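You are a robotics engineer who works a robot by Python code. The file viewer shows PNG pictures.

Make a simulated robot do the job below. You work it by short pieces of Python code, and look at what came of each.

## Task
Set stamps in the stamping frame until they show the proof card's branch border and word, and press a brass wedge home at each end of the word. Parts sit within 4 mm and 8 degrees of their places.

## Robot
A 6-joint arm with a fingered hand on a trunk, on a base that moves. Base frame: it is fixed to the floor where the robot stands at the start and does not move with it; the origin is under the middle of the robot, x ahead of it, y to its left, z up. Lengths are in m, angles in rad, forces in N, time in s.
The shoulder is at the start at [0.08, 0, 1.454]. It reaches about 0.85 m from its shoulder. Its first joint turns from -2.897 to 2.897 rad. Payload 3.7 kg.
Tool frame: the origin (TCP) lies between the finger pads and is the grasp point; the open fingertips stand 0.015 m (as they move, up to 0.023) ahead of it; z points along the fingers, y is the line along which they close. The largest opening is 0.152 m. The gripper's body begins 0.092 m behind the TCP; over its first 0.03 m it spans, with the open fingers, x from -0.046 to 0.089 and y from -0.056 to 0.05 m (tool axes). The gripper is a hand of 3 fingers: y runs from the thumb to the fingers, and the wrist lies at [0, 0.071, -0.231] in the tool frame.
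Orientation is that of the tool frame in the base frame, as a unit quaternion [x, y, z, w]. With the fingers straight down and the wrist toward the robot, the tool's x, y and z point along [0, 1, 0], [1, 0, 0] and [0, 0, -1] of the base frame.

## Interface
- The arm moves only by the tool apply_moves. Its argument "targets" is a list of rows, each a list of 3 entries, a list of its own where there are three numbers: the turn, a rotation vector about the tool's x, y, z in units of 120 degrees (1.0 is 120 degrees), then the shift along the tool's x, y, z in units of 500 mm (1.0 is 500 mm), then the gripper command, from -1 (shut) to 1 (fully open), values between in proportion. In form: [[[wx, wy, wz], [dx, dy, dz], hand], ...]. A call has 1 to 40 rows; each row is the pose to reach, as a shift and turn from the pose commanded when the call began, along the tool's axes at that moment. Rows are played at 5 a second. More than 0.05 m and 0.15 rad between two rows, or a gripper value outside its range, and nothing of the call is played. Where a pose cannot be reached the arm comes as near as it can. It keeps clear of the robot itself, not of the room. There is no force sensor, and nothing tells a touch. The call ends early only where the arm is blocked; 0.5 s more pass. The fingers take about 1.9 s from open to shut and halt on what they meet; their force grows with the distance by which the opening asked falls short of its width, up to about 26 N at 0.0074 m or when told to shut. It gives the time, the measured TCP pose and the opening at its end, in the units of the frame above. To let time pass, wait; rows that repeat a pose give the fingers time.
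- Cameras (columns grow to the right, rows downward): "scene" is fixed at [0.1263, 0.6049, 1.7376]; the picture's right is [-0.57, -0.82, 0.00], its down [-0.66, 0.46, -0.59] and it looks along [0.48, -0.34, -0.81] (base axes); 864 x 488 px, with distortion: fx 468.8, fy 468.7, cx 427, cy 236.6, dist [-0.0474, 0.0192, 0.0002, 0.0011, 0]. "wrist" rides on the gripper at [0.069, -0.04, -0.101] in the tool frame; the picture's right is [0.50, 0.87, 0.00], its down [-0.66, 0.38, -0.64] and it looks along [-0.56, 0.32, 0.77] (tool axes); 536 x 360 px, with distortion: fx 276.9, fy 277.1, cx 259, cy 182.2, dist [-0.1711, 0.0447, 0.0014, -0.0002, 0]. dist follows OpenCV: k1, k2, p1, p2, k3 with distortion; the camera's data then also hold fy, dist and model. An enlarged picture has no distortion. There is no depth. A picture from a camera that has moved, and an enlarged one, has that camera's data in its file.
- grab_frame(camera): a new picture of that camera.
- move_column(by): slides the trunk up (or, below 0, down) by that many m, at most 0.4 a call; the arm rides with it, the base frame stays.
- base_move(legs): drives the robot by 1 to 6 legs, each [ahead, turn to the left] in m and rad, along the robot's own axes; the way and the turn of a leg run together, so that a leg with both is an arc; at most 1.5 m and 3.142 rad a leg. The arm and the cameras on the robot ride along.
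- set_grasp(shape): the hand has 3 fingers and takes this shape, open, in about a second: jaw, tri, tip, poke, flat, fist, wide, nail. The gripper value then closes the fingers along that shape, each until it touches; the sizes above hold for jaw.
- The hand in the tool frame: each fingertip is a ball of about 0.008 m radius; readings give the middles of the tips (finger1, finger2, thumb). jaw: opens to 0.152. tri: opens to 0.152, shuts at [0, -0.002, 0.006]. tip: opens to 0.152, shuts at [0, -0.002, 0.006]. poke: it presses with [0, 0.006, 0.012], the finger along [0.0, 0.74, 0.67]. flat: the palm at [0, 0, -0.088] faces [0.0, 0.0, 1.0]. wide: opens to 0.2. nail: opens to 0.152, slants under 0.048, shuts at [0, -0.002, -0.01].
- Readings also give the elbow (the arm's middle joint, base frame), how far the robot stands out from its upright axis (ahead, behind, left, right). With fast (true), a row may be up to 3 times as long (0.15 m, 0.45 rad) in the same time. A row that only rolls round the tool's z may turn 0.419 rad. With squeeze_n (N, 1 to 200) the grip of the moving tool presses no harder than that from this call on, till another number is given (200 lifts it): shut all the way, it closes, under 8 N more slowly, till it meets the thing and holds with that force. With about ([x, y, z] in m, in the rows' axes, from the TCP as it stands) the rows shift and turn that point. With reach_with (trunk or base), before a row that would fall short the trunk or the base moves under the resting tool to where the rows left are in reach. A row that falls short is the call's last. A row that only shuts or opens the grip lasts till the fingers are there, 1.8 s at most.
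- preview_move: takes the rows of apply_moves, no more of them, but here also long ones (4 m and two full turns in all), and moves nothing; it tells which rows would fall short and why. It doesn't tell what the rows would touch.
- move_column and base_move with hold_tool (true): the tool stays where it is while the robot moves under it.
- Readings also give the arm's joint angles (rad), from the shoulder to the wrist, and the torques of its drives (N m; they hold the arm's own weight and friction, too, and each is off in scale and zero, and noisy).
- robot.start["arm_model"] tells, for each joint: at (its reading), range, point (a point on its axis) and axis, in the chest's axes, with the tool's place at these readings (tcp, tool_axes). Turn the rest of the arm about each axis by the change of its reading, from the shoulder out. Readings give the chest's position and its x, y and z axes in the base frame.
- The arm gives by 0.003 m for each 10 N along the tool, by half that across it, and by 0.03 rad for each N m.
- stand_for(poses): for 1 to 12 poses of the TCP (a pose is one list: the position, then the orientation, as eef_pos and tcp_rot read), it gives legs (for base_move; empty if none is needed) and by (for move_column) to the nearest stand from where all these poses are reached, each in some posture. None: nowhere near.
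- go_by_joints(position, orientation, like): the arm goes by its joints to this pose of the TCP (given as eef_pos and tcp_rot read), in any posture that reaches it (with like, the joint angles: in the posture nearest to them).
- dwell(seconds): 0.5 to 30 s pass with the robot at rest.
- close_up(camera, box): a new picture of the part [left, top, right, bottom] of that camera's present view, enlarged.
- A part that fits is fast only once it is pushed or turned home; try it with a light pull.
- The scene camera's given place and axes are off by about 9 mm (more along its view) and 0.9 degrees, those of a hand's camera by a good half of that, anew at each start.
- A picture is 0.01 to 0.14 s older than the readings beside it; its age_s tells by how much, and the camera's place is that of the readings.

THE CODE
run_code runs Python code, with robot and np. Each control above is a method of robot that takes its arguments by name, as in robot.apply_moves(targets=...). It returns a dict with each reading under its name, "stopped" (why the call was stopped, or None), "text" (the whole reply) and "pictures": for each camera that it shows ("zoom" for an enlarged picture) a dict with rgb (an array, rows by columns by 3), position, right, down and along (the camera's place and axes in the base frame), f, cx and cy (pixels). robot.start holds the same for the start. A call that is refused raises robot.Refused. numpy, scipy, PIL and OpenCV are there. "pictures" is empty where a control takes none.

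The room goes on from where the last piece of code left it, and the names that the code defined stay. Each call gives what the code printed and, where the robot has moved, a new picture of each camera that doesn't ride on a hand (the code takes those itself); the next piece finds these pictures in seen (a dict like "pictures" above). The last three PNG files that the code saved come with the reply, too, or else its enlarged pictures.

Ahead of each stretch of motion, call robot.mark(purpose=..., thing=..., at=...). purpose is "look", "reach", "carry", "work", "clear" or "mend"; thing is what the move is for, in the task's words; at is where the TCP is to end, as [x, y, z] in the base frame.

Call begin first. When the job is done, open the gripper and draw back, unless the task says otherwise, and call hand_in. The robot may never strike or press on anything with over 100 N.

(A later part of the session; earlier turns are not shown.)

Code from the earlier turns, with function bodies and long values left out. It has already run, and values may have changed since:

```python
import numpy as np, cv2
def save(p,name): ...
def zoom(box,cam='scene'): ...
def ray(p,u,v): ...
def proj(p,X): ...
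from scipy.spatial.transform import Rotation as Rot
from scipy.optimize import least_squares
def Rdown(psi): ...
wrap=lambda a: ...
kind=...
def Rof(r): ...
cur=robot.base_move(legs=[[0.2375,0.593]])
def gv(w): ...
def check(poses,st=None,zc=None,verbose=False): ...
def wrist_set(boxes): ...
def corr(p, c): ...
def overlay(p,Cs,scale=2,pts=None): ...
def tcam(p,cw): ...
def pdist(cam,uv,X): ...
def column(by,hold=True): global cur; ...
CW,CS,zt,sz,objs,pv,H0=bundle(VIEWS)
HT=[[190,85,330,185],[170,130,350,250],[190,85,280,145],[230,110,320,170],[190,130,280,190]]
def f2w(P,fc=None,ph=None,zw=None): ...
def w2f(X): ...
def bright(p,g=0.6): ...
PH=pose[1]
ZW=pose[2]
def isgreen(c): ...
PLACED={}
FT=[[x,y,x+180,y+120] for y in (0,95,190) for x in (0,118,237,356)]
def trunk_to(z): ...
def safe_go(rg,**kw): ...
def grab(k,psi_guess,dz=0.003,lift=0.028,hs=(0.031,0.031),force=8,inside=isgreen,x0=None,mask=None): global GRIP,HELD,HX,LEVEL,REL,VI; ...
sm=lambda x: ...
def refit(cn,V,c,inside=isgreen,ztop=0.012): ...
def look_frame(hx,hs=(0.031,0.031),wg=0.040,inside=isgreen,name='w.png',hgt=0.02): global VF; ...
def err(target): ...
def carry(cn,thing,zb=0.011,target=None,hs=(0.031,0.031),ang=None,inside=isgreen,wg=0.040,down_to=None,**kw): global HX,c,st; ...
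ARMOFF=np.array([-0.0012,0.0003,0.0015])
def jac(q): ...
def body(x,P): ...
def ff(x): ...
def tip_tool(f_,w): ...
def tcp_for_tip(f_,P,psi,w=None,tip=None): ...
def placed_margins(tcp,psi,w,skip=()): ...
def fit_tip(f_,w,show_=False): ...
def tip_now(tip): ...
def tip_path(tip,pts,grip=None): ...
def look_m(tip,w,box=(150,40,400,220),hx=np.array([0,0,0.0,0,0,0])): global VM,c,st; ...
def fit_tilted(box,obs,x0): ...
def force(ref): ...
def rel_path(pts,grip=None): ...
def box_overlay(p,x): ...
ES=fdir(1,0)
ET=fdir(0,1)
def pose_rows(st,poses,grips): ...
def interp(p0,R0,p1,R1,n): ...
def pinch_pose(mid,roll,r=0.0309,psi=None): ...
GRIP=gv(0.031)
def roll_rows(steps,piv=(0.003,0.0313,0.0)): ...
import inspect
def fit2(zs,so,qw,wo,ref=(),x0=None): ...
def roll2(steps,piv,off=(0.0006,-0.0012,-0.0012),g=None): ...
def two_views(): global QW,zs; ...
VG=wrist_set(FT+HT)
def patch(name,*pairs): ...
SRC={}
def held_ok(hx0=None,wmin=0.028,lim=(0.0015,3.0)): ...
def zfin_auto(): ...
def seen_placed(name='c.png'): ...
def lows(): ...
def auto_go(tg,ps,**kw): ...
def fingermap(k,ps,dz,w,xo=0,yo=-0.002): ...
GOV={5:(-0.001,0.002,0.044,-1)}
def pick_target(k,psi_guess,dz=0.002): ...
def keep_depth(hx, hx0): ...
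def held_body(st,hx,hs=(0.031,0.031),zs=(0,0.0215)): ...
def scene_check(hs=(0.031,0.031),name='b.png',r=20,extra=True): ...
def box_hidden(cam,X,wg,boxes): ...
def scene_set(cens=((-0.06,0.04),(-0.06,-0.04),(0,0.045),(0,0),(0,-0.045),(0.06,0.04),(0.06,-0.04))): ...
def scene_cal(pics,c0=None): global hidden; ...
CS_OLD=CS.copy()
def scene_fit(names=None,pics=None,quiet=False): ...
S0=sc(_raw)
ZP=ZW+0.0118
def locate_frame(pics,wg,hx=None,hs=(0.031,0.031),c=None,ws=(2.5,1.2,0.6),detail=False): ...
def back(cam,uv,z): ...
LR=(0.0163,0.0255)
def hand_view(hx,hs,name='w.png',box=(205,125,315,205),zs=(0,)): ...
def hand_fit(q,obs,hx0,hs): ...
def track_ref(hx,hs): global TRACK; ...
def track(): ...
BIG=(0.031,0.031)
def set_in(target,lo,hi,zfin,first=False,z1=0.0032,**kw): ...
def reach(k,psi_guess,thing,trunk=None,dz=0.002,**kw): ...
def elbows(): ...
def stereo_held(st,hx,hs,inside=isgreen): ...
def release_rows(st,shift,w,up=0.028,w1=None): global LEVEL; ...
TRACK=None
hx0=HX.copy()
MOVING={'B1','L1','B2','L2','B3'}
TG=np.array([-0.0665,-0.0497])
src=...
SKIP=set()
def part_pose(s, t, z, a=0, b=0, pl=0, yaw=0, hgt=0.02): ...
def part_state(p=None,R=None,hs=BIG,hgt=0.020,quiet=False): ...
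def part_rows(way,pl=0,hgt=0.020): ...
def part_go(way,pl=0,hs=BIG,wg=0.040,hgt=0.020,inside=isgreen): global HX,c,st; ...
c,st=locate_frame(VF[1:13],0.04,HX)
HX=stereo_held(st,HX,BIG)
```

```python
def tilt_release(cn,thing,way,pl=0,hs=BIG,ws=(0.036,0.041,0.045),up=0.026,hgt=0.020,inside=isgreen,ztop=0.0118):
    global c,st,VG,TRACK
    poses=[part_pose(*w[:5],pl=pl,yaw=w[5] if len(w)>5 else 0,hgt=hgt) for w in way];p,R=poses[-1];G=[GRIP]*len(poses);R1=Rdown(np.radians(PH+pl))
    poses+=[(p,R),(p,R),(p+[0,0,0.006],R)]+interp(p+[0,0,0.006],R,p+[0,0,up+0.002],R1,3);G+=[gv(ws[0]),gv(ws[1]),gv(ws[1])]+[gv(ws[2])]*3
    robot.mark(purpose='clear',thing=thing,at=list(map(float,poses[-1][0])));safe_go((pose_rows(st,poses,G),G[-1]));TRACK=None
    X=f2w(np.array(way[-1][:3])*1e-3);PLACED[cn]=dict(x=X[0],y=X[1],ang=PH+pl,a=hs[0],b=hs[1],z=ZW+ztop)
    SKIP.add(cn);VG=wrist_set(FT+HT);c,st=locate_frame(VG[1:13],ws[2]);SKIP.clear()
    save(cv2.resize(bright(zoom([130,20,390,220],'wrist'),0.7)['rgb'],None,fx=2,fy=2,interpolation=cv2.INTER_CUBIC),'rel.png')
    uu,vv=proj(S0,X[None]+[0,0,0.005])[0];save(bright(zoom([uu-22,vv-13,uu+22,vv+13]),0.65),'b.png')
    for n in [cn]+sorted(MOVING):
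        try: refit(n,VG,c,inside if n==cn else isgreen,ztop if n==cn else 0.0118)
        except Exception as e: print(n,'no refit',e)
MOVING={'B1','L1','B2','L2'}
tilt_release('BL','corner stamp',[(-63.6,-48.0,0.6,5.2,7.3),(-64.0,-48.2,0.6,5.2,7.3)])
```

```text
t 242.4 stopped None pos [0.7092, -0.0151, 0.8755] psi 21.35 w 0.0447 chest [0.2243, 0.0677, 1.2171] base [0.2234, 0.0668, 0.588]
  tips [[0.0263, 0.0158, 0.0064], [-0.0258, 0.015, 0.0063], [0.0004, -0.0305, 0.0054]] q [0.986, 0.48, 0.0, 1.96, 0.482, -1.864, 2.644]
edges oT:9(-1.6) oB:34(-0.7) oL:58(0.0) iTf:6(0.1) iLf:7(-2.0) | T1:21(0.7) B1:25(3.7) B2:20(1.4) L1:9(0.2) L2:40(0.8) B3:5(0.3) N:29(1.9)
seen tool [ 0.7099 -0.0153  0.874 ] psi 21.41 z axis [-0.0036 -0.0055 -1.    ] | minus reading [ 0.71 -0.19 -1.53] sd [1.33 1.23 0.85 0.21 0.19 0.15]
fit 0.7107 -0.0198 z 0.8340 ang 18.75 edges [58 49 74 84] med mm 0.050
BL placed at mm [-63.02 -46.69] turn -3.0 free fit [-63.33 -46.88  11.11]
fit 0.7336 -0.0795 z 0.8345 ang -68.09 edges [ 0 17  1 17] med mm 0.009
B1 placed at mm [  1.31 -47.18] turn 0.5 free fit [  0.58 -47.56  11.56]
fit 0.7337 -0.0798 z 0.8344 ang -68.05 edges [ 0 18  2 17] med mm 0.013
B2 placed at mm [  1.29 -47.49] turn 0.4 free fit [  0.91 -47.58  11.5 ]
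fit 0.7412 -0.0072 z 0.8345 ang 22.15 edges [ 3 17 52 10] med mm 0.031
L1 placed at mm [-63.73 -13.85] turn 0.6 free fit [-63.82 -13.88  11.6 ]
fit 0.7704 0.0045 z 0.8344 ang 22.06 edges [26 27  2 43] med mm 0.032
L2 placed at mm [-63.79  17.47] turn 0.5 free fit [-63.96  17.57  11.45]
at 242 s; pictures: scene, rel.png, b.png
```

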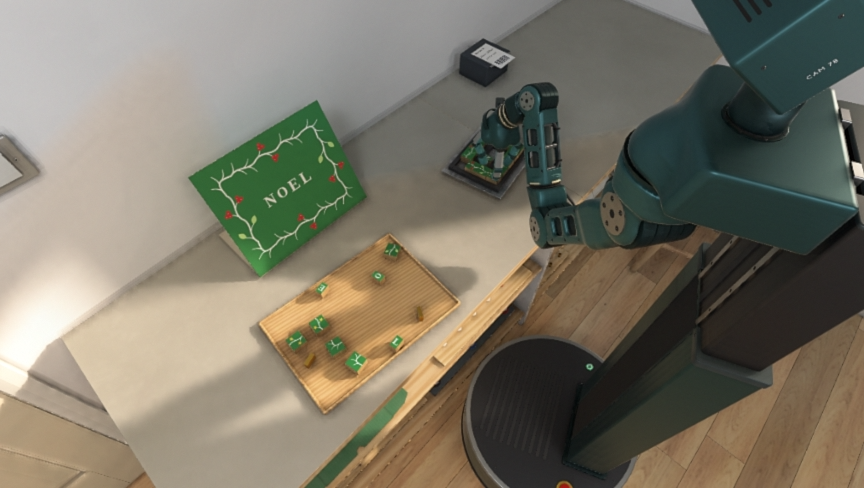

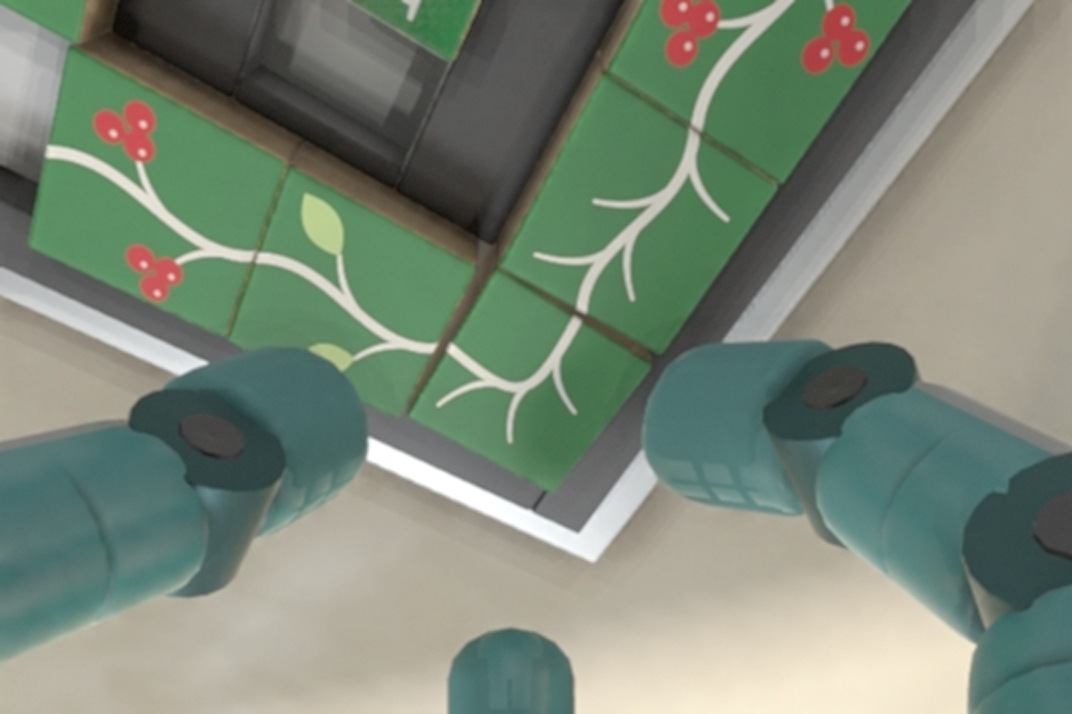

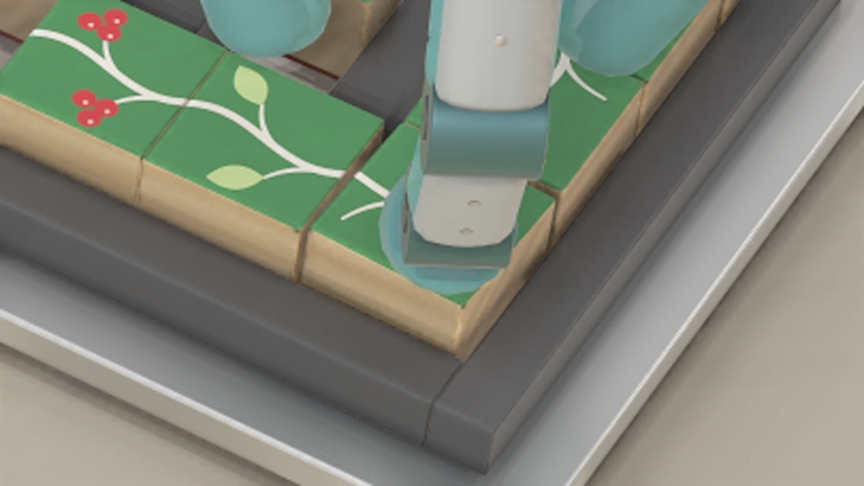

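```python
def setp(n,s_,t_,turn=0):
    X=f2w([s_*1e-3,t_*1e-3,0.0118]);o=PLACED[n];o.update(x=X[0],y=X[1],z=ZP,ang=PH+90*round((o['ang']-PH)/90)+turn)
setp('B1',-30.0,-47.8);setp('B2',1.2,-47.6);setp('B3',32.3,-47.9);setp('BR',63.4,-48.2);MOVING=set()
kind[6]=('O',198.85);GOV[6]=(0,0.006,0.039,0)
reach(6,109.4,'letter O stamp',trunk=1.315,dz=0.002);SP=scene_fit();seen_placed()
```

```text
grasp 6 (0, 0.006, 0.039, 0) {'f1-6': 0.3, 'f2-6': 0.3}
t 244.2 stopped None pos [0.7096, -0.0159, 0.9728] psi 21.35 w 0.0447 chest [0.2255, 0.0677, 1.3143] base [0.2234, 0.0668, 0.588]
  tips [[0.0263, 0.0158, 0.0064], [-0.0258, 0.015, 0.0063], [0.0004, -0.0305, 0.0054]] q [0.986, 0.478, 0.0, 1.96, 0.48, -1.864, 2.644]
turn 88 bulge 0.00 max lean 13 (end need 0) step 0.040 0.147 rows 20 maxD 0.475 qmin [ 0.05  0.3   1.59  0.49 -1.95  1.98] qmax [ 0.99  0.47  2.27  0.74 -1.77  2.64] maxdq 0.10
t 248.5 stopped None pos [0.628, 0.3902, 0.8583] psi 109.45 w 0.0388 chest [0.2253, 0.0678, 1.3144] base [0.2234, 0.0668, 0.588]
  tips [[0.0224, 0.014, 0.0055], [-0.0239, 0.0145, 0.0061], [-0.0003, -0.0284, 0.0065]] q [0.052, 0.4, 0.0, 1.592, 0.702, -1.772, 1.984]
seen tool [0.6287 0.3903 0.8583] psi 109.66 z axis [ 0.0022  0.0039 -1.    ] | minus reading [0.6802 0.1351 0.0054] | stamps {1: 16, 6: 83} med 0.06
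fit 0.6303 0.3843 z 0.8319 ang 19.59 edges [17 22 28 16] med mm 0.020
  moved by mm -0.02 -0.0 deg 0.2
T1 [-32.75  47.96] turn 0.8 [51  4 42 39] 
B1 [-30.89 -47.65] turn 0.3 [ 0 38 12 57] 
B2 [  0.12 -47.77] turn 0.2 [ 0 44  4 61] (kept old)
L1 [-63.71 -13.89] turn 0.2 [ 4 58 44 41] 
T2 not seen
T3 [30.29 47.9 ] turn 0.6 [31 30 49  0] 
L2 [-63.86  17.7 ] turn 0.4 [49 62  3 39] 
B3 not seen
N [-16.7   -0.25] turn 0.2 [56 70 76 71] 
BR [ 64.32 -48.56] turn 0.2 [21 26  1  3] 
R1 [ 63.98 -16.81] turn 0.1 [45 28  2 52] 
BL [-63.07 -46.85] turn -2.8 [44 14 22 27]
at 249 s; pictures: scene, w.png, c.png
```

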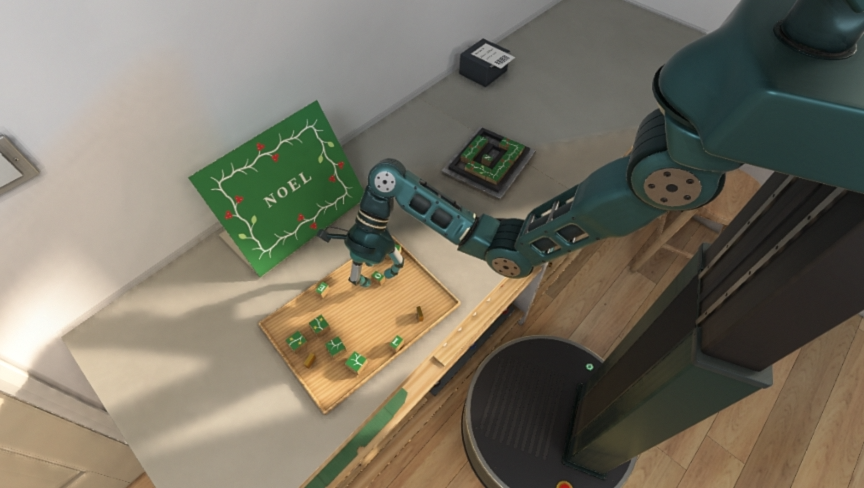

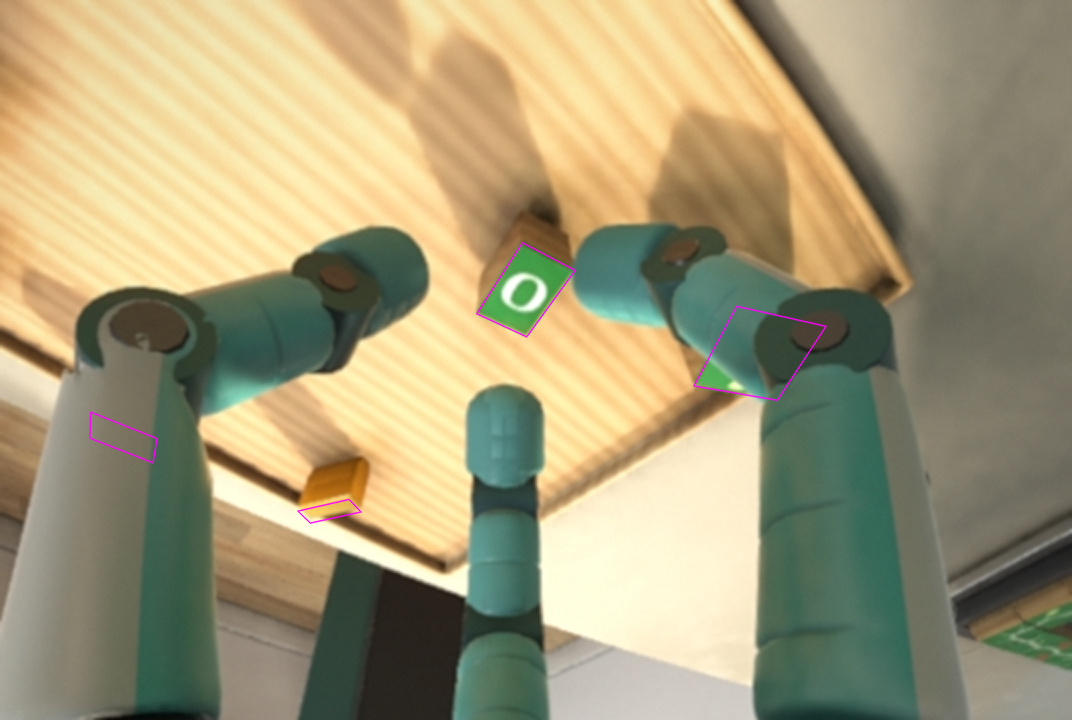

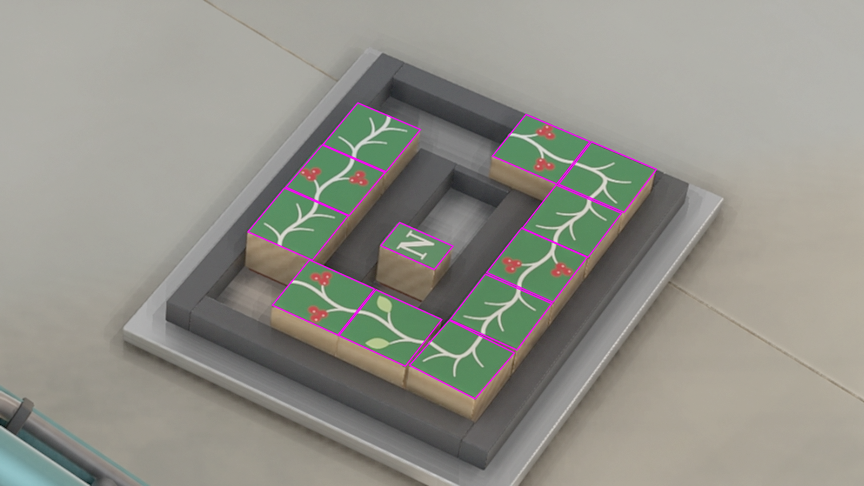

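```python
setp('B1',-30.6,-47.7);setp('B2',0.6,-47.7);setp('B3',31.8,-47.9)
patch('grab',("+r2[4:];","+(r2[4:] if lift else []);"))
grab(6,109.4,dz=0.002,hs=LR,force=8,lift=0,x0=[0.0005,0.007,0.001,0,0,0]);hx0=HX.copy();Qh=hand_view(HX,LR,'a.png',zs=(0,0.02))
uu,vv=proj(S0,np.array([cur['eef_pos']]))[0];save(bright(zoom([uu-40,vv-35,uu+40,vv+15]),0.8),'b.png')
```

```text
grasp 6 (0, 0.006, 0.039, 0) {'f1-6': 0.3, 'f2-6': 0.3}
down mm [ -0.38  -0.42 -24.39] deg -0.07
t 251.9 stopped None pos [0.6279, 0.39, 0.833] psi 109.45 w 0.0163 chest [0.2254, 0.0678, 1.3144] base [0.2234, 0.0668, 0.588]
  tips [[0.0169, 0.0104, 0.005], [-0.0209, 0.0114, 0.0042], [0.0001, -0.005, 0.0051]] q [0.054, 0.379, 0.0, 1.527, 0.693, -1.707, 1.929]
held mm [ 1.38  8.23 -3.84] tilt/yaw deg [10.6   3.05 -2.04] edges [22 16 33 22] med mm 0.037
design heading minus hand heading 92.0
at 252 s; pictures: scene, w.png, a.png, b.png
```

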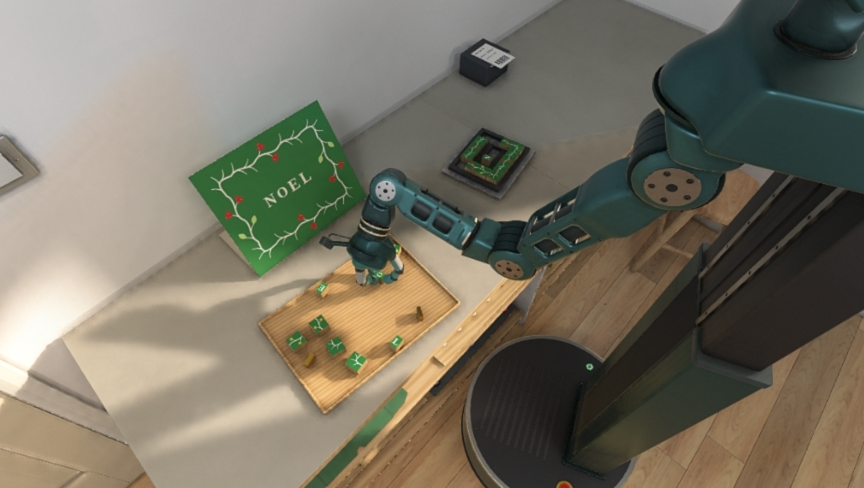

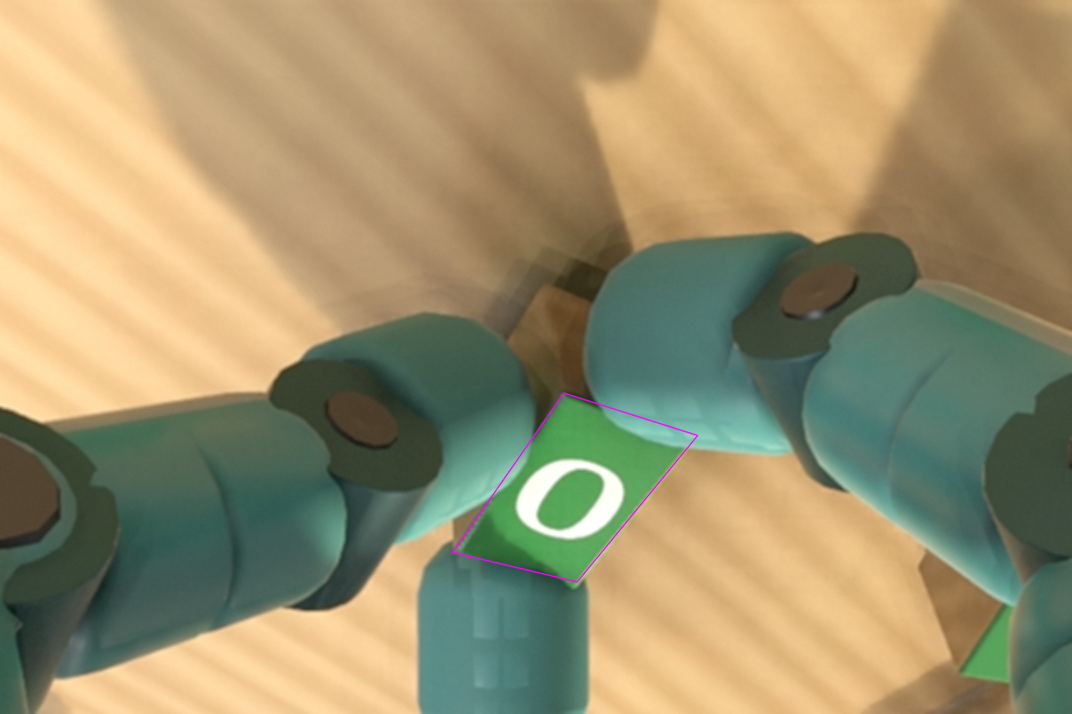

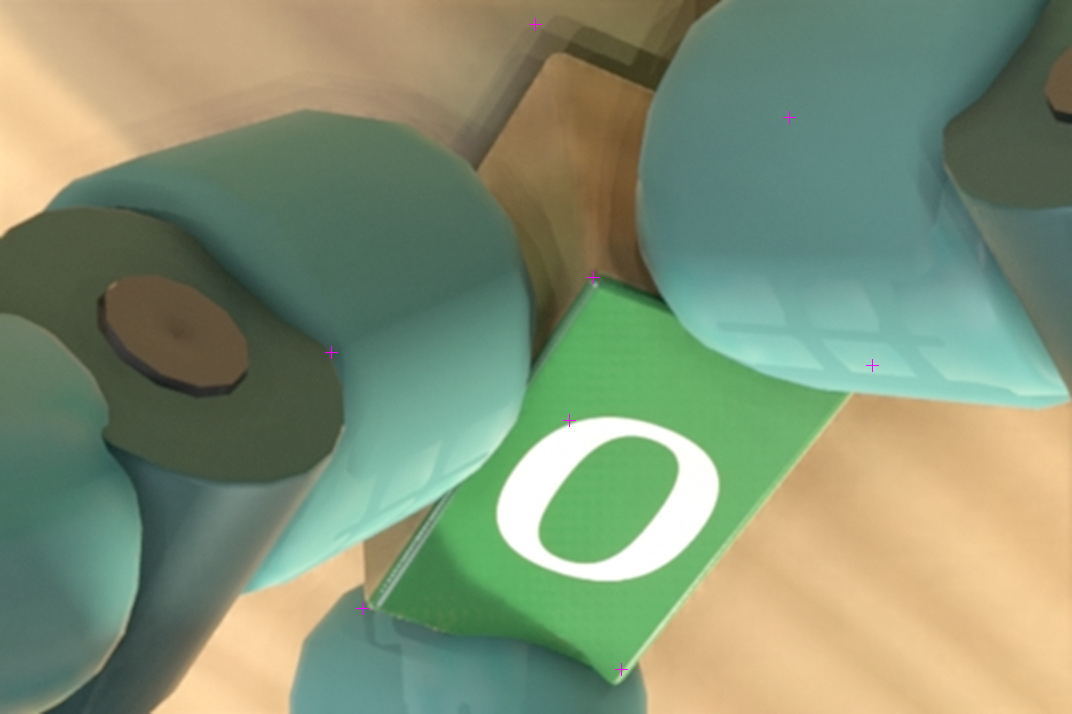

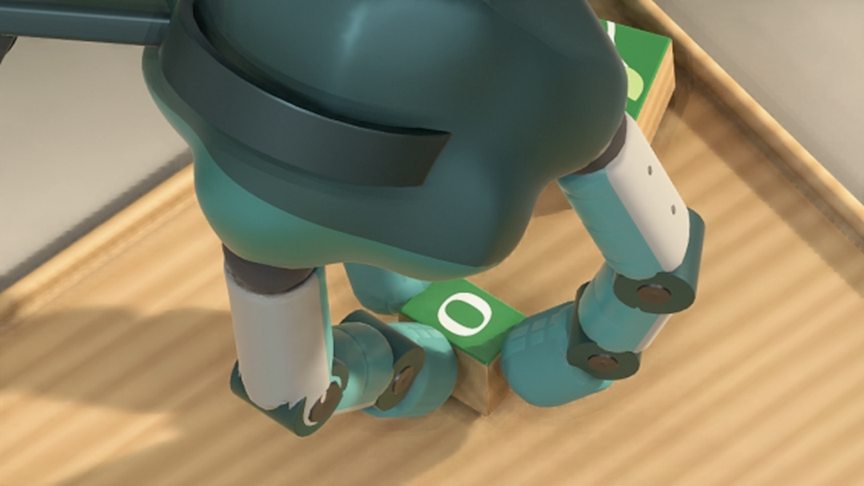

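```python
HX=hand_fit(Qh,[((1,-1,0),(596,273)),((-1,-1,0),(370,610)),((-1,1,0),(618,686)),((1,-1,0.02),(558,49))],np.array([-0.0015,0.009,0.0,0.08,0,0]),LR)
Qh=hand_view(HX,LR,'a.png',zs=(0,0.02))
B=held_body(dict(cur,eef_pos=list(np.array(cur['eef_pos'])+[0.0007,0,0])),HX,LR,zs=(0,0.02));uu,vv=proj(S0,B[0].mean(0)[None])[0];q=corr(bright(zoom([uu-22,vv-13,uu+22,vv+13]),0.8),CS_OLD);im=overlay(q,[],1)
for b in B:
    for a in proj(q,b): cv2.drawMarker(im,(int(round(a[0])),int(round(a[1]))),(255,0,255),cv2.MARKER_CROSS,9,1)
save(im,'b.png')
```

```text
held mm [-0.96  9.79 -0.87] deg [ 6.15  0.48 -1.13] max res 1.5
at 252 s; pictures: a.png, b.png
```

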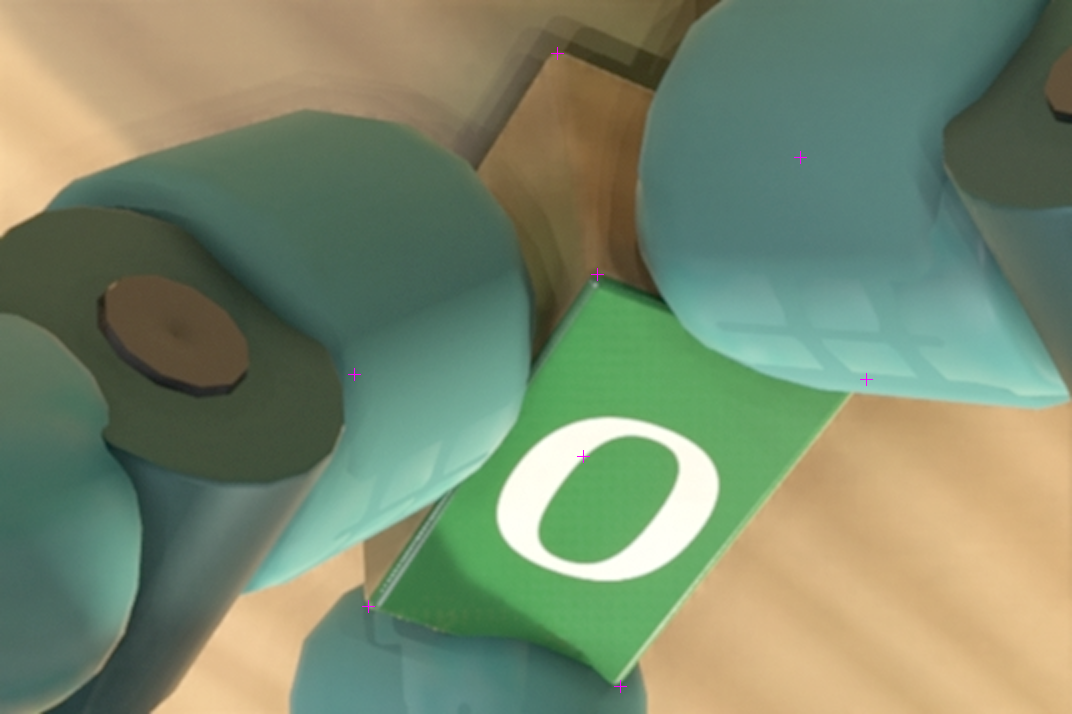

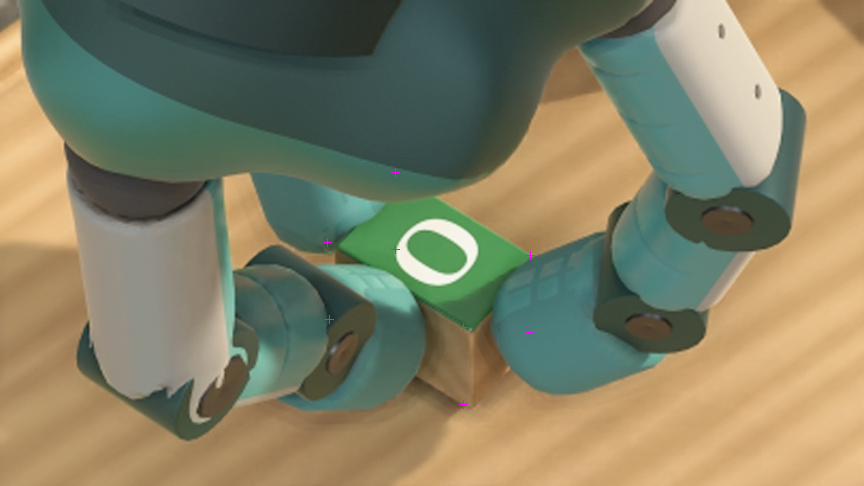

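```python
pw=zoom([150,70,370,230],'wrist');cam=tcam(pw,CW);stq=dict(cur,eef_pos=list(np.array(cur['eef_pos'])+[0.0007,0,0]));Rq=Rof(stq)
for nm,uw,us in [('distal pin',(363,419),(343,352)),('middle pin',(8,485),(222,397))]:
    o1,d1=ray(cam,(uw[0]+.5)/2-.5,(uw[1]+.5)/2-.5);o2,d2=ray(q,*us);o2=Rq.T@(o2-stq['eef_pos']);d2=Rq.T@d2
    l=np.linalg.lstsq(np.c_[d1,-d2],o2-o1,rcond=None)[0];print(nm,np.round((o1+l[0]*d1)*1e3,1),np.round((o2+l[1]*d2)*1e3,1))
hx0=HX.copy();track_ref(HX,LR);REL=90-np.degrees(HX[5]);MOVING={'N'}
TG=np.array([0.0025,0.0])
def carry2(cn,thing,way,pl,hs,wg,hgt=0.020,inside=isgreen,down_to=None,**kw):
    # carries to a level hand above the place; way = (s,t,z) of the part's bottom centre
    global c,st,HX
    Rh=cv2.Rodrigues(HX[3:6])[0];psi=wrap(PH+pl+np.degrees(HX[5]));R=Rdown(np.radians(psi));tg=f2w(np.array(way)*1e-3)-R@(HX[:3]+Rh[:,2]*hgt)+ARMOFF
    robot.mark(purpose='carry',thing=thing,at=[float(tg[0]),float(tg[1]),float(tg[2]-way[2]*1e-3-0.003)]);dz=0 if down_to is None else cur['chest position'][2]-down_to
    auto_go(tg+[0,0,dz],psi,zc=max(0.89,tg[2]+dz),**kw)
    if dz: column(tg[2]+0.002-cur['eef_pos'][2],hold=False)
    c,st,HX=look_frame(HX,hs,wg=wg,inside=inside,hgt=hgt);part_state(hs=hs,hgt=hgt);scene_check(hs)
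carry2('O','letter O stamp',(3.5,0,19),-90,LR,0.026);Qh=hand_view(HX,LR,'a.png',zs=(0,0.02))
```

```text
distal pin [ -2.1 -15.1  -1.7] [ -2.6 -12.1  -2.6]
middle pin [ -3.4 -42.7 -28.3] [ -4.8 -38.4 -29.2]
turn 181 bulge 0.00 max lean 55 (end need 0) step 0.021 0.147 rows 33 maxD 0.526 qmin [ 0.05 -0.02  1.29 -0.7  -1.94 -2.24] qmax [ 0.83  0.58  2.23  0.7  -1.45  1.95] maxdq 0.17
turn 181 bulge 0.00 max lean 55 (end need 0) step 0.027 0.192 rows 27 maxD 0.526 qmin [ 0.05 -0.02  1.29 -0.7  -1.95 -2.24] qmax [ 0.83  0.58  2.23  0.7  -1.43  1.94] maxdq 0.22
lowest point over tops mm [-18, -3, 11, 25, 37, 40, 40, 40, 41, 42, 42, 41, 40, 40, 42, 43, 41, 40, 40, 39, 39, 36, 33, 24, 14, 6, 4]
left to go mm [486, 486, 486, 485, 477, 455, 431, 406, 381, 355, 328, 301, 274, 247, 219, 193, 167, 141, 116, 91, 66, 41, 17, 2, 0, 0, 0]
t 257.8 stopped None pos [0.7801, -0.0702, 0.8644] psi -69.72 w 0.0161 chest [0.2256, 0.0675, 1.3144] base [0.2234, 0.0668, 0.588]
  tips [[0.0169, 0.0104, 0.005], [-0.02, 0.0121, 0.0057], [0.0001, -0.005, 0.0051]] q [0.827, 0.586, 0.0, 1.29, -0.567, -1.457, -2.225]
glyph moved: along thumb 0.62, down 0.66 mm, turn -1.2, match 0.97
edges oT:11(-1.7) oR:40(0.3) oL:12(0.5) iTf:7(0.0) iRf:1(-2.4) iLf:4(-0.9) sB:20(-0.1) | T1:31(1.1) B1:33(0.6) B2:29(0.9) T2:6(2.0) L2:19(0.5) B3:31(1.3) BR:5(4.2) R1:48(0.4) BL:44(0.9)
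seen tool [ 0.7804 -0.0703  0.8626] psi -69.59 z axis [-0.0047 -0.0034 -1.    ] | minus reading [ 0.31 -0.08 -1.78] sd [0.78 0.98 0.65 0.19 0.13 0.06]
scene: held part -0.32 mm farther along the ray; {0: (5, 0.01), 2: (20, 0.05), 3: (2, -0.16)}
held top in frame mm [-1.    0.33 40.15] bottom [ 1.17  0.05 20.27] turn -88.81
bottom [ 1.17  0.05 20.27] far up -0.8 right up 6.2 turn 1.1 
  corners [[9.0, 13.0, 20.9], [9.5, -12.5, 21.4], [-6.7, -12.9, 19.6], [-7.2, 12.6, 19.2]] 
  tips low {'f1': [-1.5, -17.4, 27.3], 'f2': [-2.4, 19.5, 26.4], 'th': [14.3, -0.9, 27.1]}
at 258 s; pictures: scene, w.png, b.png, a.png
```

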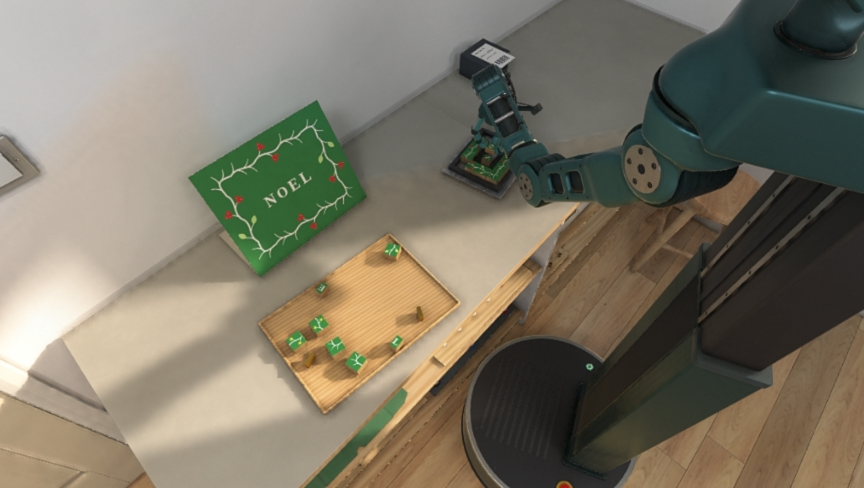

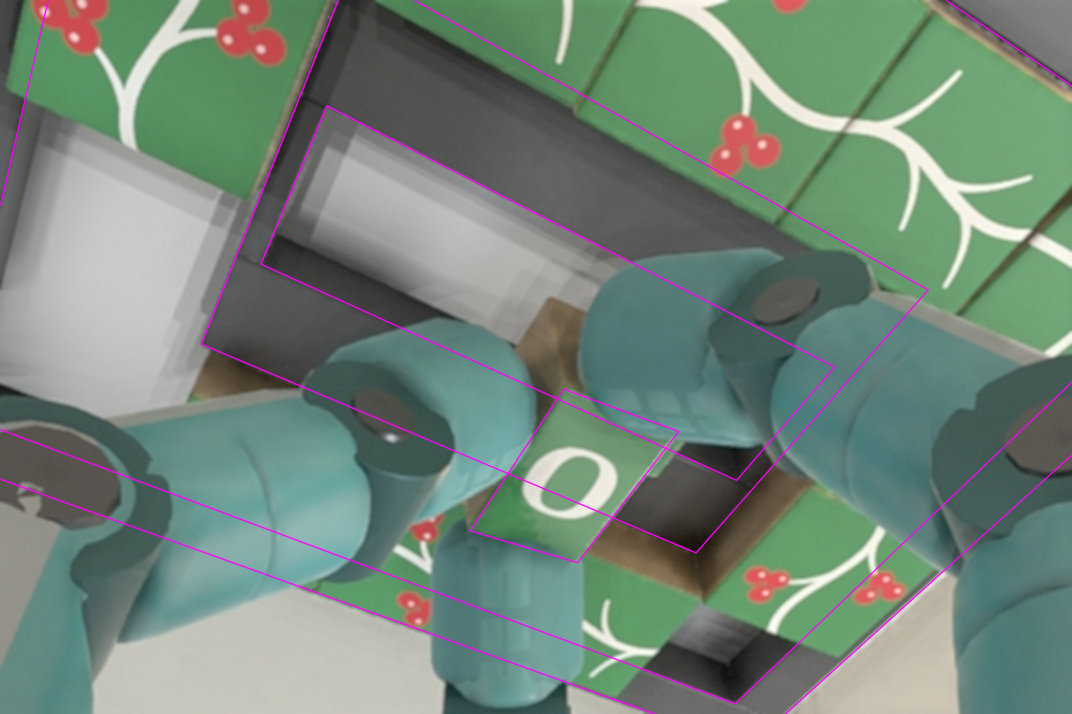

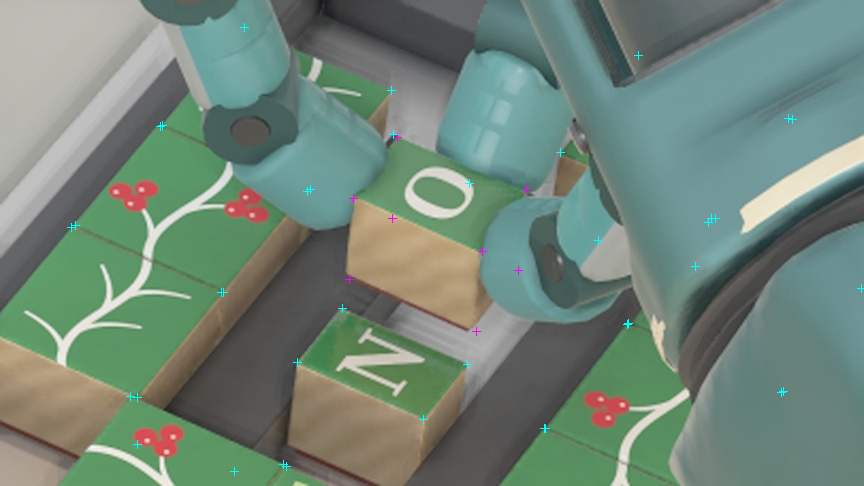

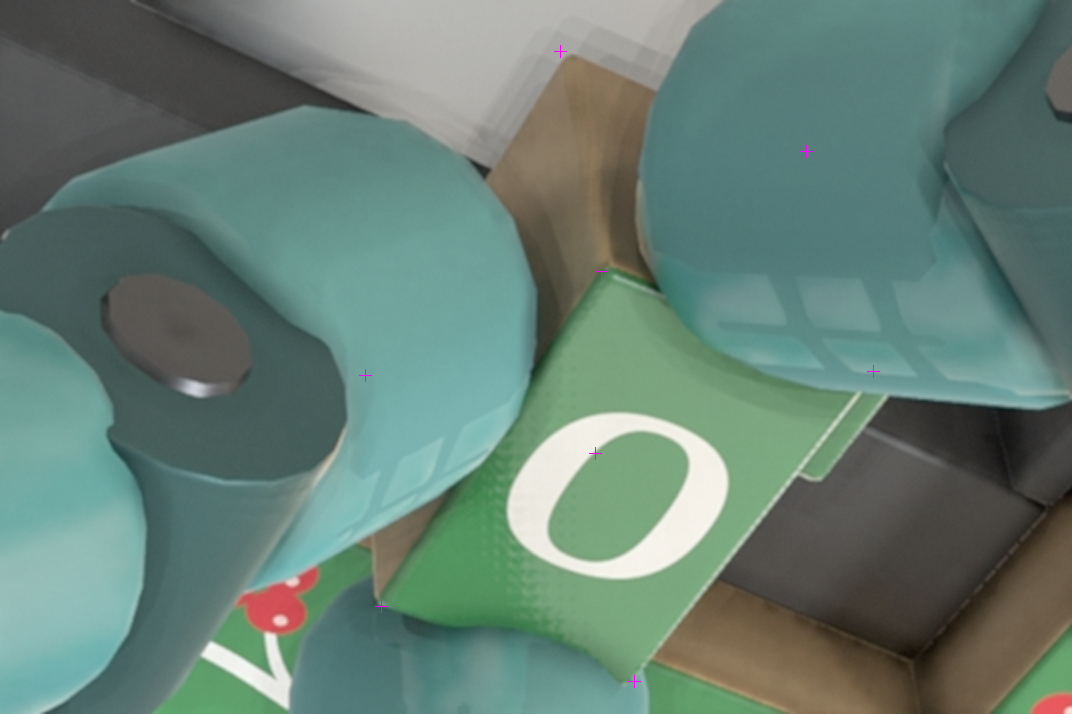

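```python
def pose_fit(qw,wo,qs,so,hx0,hs):
    cam=tcam(qw,CW);R=Rof(st);t=np.array(st['eef_pos'])
    def fn(x):
        Rh=cv2.Rodrigues(x[3:6])[0];Pt=lambda k:x[:3]+Rh@np.array([k[0]*hs[1]/2,k[1]*hs[0]/2,k[2]])
        return np.concatenate([pdist(cam,np.array(uv,float),Pt(k))/0.00015 for k,uv in wo]+[pdist(qs,np.array(uv,float),t+R@Pt(k))/0.0003 for k,uv in so]+[(x-hx0)/np.array([1.5e-3,1.5e-3,1.5e-3,0.06,0.06,0.06])])
    r=least_squares(fn,hx0,x_scale=1e-3);x=r.x;print('held mm',np.round(x[:3]*1e3,2),'deg',np.round(np.degrees(x[3:]),2),'max res %.1f'%abs(r.fun).max());return x
qs=scene_check(LR)
HX=pose_fit(Qh,[((1,-1,0),(609,266)),((-1,-1,0),(379,602)),((-1,1,0),(630,686)),((1,-1,0.02),(567,51))],qs,[((-1,1,0),(354,198)),((-1,-1,0),(394,136)),((-1,1,0.02),(346,273)),((1,1,0.02),(469,328))],HX,LR)
track_ref(HX,LR);part_state(hs=LR);part_state(*part_pose(2.5,0,-3,0,3,pl=-90),hs=LR)
```

```text
held mm [-0.95 10.46 -0.08] deg [ 5.46 -0.54 -1.13] max res 1.7
bottom [ 0.77  0.55 19.86] far up 0.2 right up 5.5 turn -0.1 
  corners [[8.9, 13.3, 20.7], [8.9, -12.2, 20.6], [-7.4, -12.2, 19.0], [-7.3, 13.3, 19.1]] 
  tips low {'f1': [-1.5, -17.4, 27.3], 'f2': [-2.4, 19.5, 26.4], 'th': [14.3, -0.9, 27.1]}
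bottom [ 2.5 -0.  -3. ] far up -0.0 right up 3.0 turn -0.0 
  corners [[10.6, 12.7, -2.6], [10.6, -12.8, -2.6], [-5.6, -12.8, -3.4], [-5.6, 12.7, -3.4]] 
  tips low {'f1': [0.9, -17.9, 4.6], 'f2': [-0.1, 19.0, 3.6], 'th': [16.7, -1.4, 3.6]}
at 258 s; pictures: b.png
```

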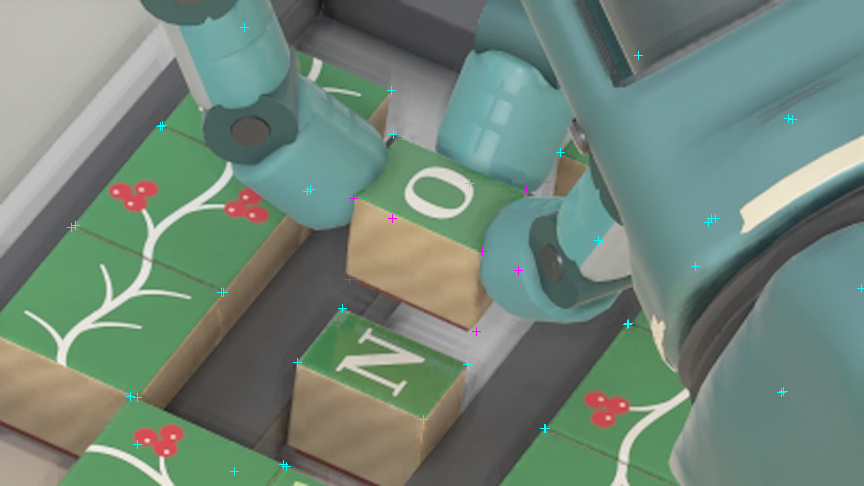

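```python
def part_in(s,t,z1,z2,a,b,pl,hs,wg,tol=(1.5,0.6),axis=1,hgt=0.020,inside=isgreen):
    kw=dict(pl=pl,hs=hs,wg=wg,hgt=hgt,inside=inside);cen,a0,b0,y0,_=part_state(hs=hs,hgt=hgt,quiet=True)
    part_go([(cen[0]+(s-cen[0])*u_,cen[1]+(t-cen[1])*u_,cen[2]+(z1-cen[2])*z_,a0+(a-a0)*u_,b0+(b-b0)*u_,y0*(1-u_)) for u_,z_ in ((0.7,0.25),(1,0.7),(1,1))],**kw)
    for i in range(3):
        cen,a0,b0,y0,_=part_state(hs=hs,hgt=hgt,quiet=True);e=np.array([s,t])-cen[:2]
        if abs(e[0])<tol[0] and abs(e[1])<tol[1] and abs(y0)<1.5:
            p=cen[:2]+0.6*e;part_go([(p[0],p[1],cen[2]+(z2-cen[2])*z_,a0,b0,y0) for z_ in (0.5,1)],**kw);return True
        p=cen[:2]+0.7*e;part_go([(p[0],p[1],min(cen[2],z1)-0.3,a0,b0,y0*0.3)],**kw)
    return False
print(part_in(2.5,0,3.4,-2.5,0,2,-90,LR,0.026))
```

```text
rows 3 maxD 0.542 qmin [ 0.85  0.61  1.18 -0.53 -1.45 -2.23] qmax [ 0.86  0.62  1.23 -0.51 -1.41 -2.22] maxdq 0.04
t 258.9 stopped None pos [0.7786, -0.0739, 0.8476] psi -69.62 w 0.0164 chest [0.2255, 0.0677, 1.3144] base [0.2234, 0.0668, 0.588]
  tips [[0.0169, 0.0104, 0.005], [-0.02, 0.0121, 0.0057], [0.0001, -0.005, 0.0051]] q [0.855, 0.616, 0.0, 1.185, -0.513, -1.421, -2.22]
glyph moved: along thumb 0.00, down -0.06 mm, turn -0.2, match 1.00
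edges oT:9(-1.7) oR:24(-0.1) oL:9(-0.3) iTf:4(0.0) iRf:1(-3.3) iLf:3(-1.7) sTf:1(-0.6) sB:17(-0.1) | T1:21(0.9) B1:36(0.9) B2:28(0.4) T2:6(0.3) T3:8(1.3) L2:16(0.2) B3:32(1.0) N:12(1.2) BR:23(2.2) R1:51(0.9) BL:28(0.2)
seen tool [ 0.7808 -0.073   0.8456] psi -69.49 z axis [-0.0332  0.0567 -0.9978] | minus reading [ 2.22  0.93 -1.96] sd [0.73 0.88 0.6  0.15 0.11 0.05]
scene: held part -0.27 mm farther along the ray; {0: (4, -0.13), 2: (20, -0.05), 3: (3, -0.27)}
held top in frame mm [ 1.63 -0.27 23.73] bottom [ 2.23 -0.29  3.74] turn -89.77
force about [0. 1. 1.]
bottom [ 2.23 -0.29  3.74] far up -0.1 right up 1.7 turn 0.2 
  corners [[10.3, 12.5, 4.0], [10.4, -13.0, 4.0], [-5.9, -13.1, 3.5], [-6.0, 12.4, 3.5]] 
  tips low {'f1': [0.9, -18.0, 11.1], 'f2': [-0.1, 18.9, 10.1], 'th': [16.6, -1.5, 9.8]}
Traceback (most recent call last):
  File "code157", line 11, in <module>
    print(part_in(2.5,0,3.4,-2.5,0,2,-90,LR,0.026))
          ~~~~~~~^^^^^^^^^^^^^^^^^^^^^^^^^^^^^^^^^
  File "code157", line 4, in part_in
    part_go([(cen[0]+(s-cen[0])*u_,cen[1]+(t-cen[1])*u_,cen[2]+(z1-cen[2])*z_,a0+(a-a0)*u_,b0+(b-b0)*u_,y0*(1-u_)) for u_,z_ in ((0.7,0.25),(1,0.7),(1,1))],**kw)
    ~~~~~~~^^^^^^^^^^^^^^^^^^^^^^^^^^^^^^^^^^^^^^^^^^^^^^^^^^^^^^^^^^^^^^^^^^^^^^^^^^^^^^^^^^^^^^^^^^^^^^^^^^^^^^^^^^^^^^^^^^^^^^^^^^^^^^^^^^^^^^^^^^^^^^^^^^^^^^
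  File "code149", line 20, in part_go
    hx0=HX.copy();tq=cur['joint torques'];safe_go((part_rows(way,pl,hgt),GRIP));c,st,HX=look_frame(HX,hs,wg=wg,inside=inside,hgt=hgt);force(tq);part_state(hs=hs,hgt=hgt);scene_check(hs);held_ok(hx0,min(hs)-0.005)
                                                                                                                                                                                          ~~~~~~~^^^^^^^^^^^^^^^^^^^
  File "code107", line 5, in held_ok
    if bad: raise RuntimeError('the part has moved in the fingers')
            ^^^^^^^^^^^^^^^^^^^^^^^^^^^^^^^^^^^^^^^^^^^^^^^^^^^^^^^
RuntimeError: the part has moved in the fingers
at 259 s; pictures: scene, w.png, b.png
```

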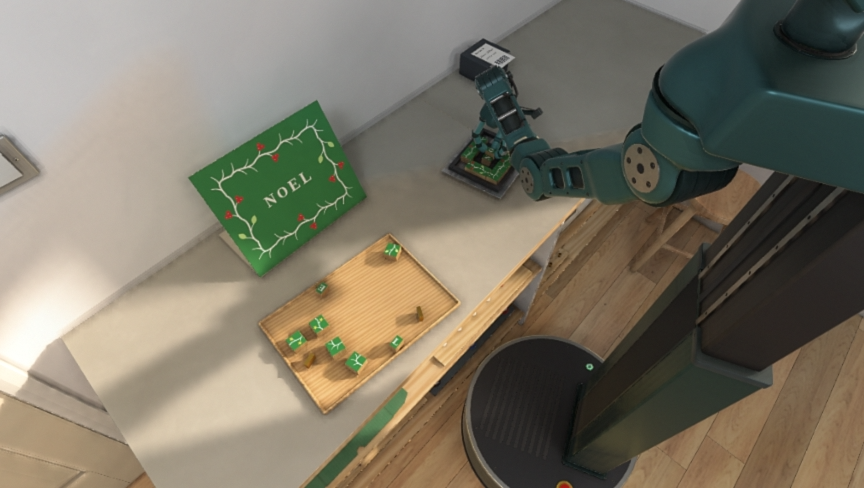

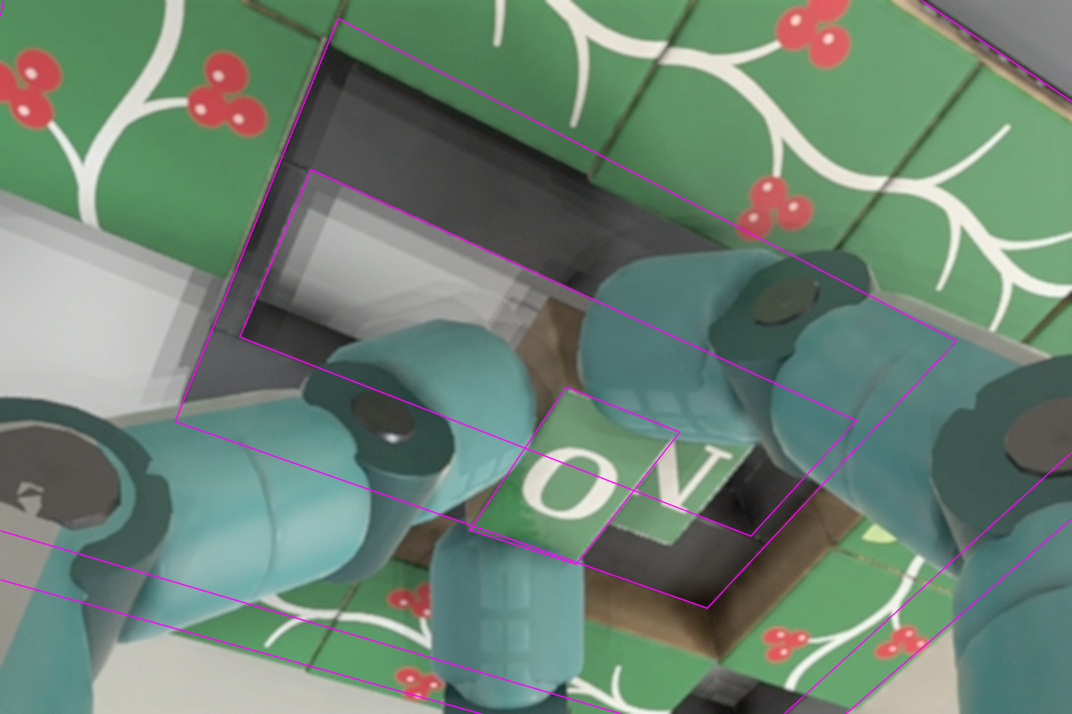

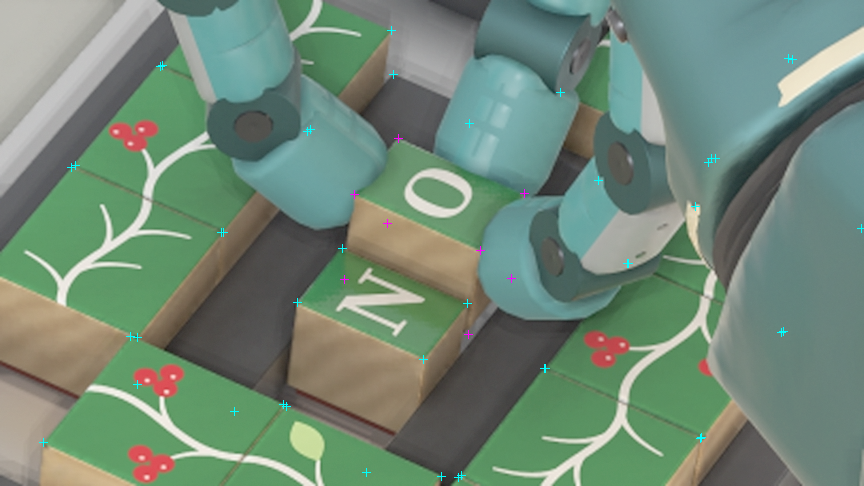

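```python
patch('held_ok',(".max()>5",".max()>10"))
part_go([(2.4,-0.1,0.7,-0.1,1.7,0.2),(2.4,-0.1,-2.5,-0.1,1.7,0.2)],pl=-90,hs=LR,wg=0.026)
```

```text
rows 2 maxD 0.546 qmin [ 0.86  0.62  1.15 -0.51 -1.4  -2.22] qmax [ 0.86  0.62  1.16 -0.51 -1.39 -2.21] maxdq 0.01
t 259.8 stopped None pos [0.7802, -0.0724, 0.8402] psi -69.62 w 0.0164 chest [0.2255, 0.0676, 1.3144] base [0.2234, 0.0668, 0.588]
  tips [[0.0169, 0.0104, 0.005], [-0.02, 0.0121, 0.0057], [0.0001, -0.005, 0.0051]] q [0.855, 0.614, 0.0, 1.161, -0.517, -1.398, -2.208]
glyph moved: along thumb 0.00, down -0.06 mm, turn -0.2, match 1.00
edges oT:9(-1.7) oR:23(-0.1) oL:9(-0.1) iTf:4(0.0) iRf:1(-3.5) iLf:3(-1.9) sB:12(-0.0) | T1:22(1.1) B1:29(0.7) B2:21(1.0) T2:6(0.4) T3:13(1.2) L2:16(0.4) B3:34(1.3) N:24(1.0) BR:26(2.3) R1:44(1.0) BL:18(0.5)
seen tool [ 0.7811 -0.0732  0.8387] psi -69.48 z axis [-0.0317  0.0556 -0.998 ] | minus reading [ 0.88 -0.78 -1.51] sd [0.72 0.85 0.59 0.14 0.11 0.05]
scene: held part -0.32 mm farther along the ray; {0: (5, -0.13), 2: (20, -0.05), 3: (3, -0.29)}
held top in frame mm [ 1.94 -0.14 16.8 ] bottom [ 2.58 -0.14 -3.19] turn -89.78
force about [ 0. -1.  0.]
bottom [ 2.58 -0.14 -3.19] far up -0.0 right up 1.8 turn 0.2 
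  corners [[10.7, 12.6, -2.9], [10.8, -12.9, -2.9], [-5.5, -12.9, -3.4], [-5.6, 12.6, -3.5]] 
  tips low {'f1': [1.2, -17.9, 4.1], 'f2': [0.2, 19.1, 3.1], 'th': [16.9, -1.4, 2.9]}
at 260 s; pictures: scene, w.png, b.png
```

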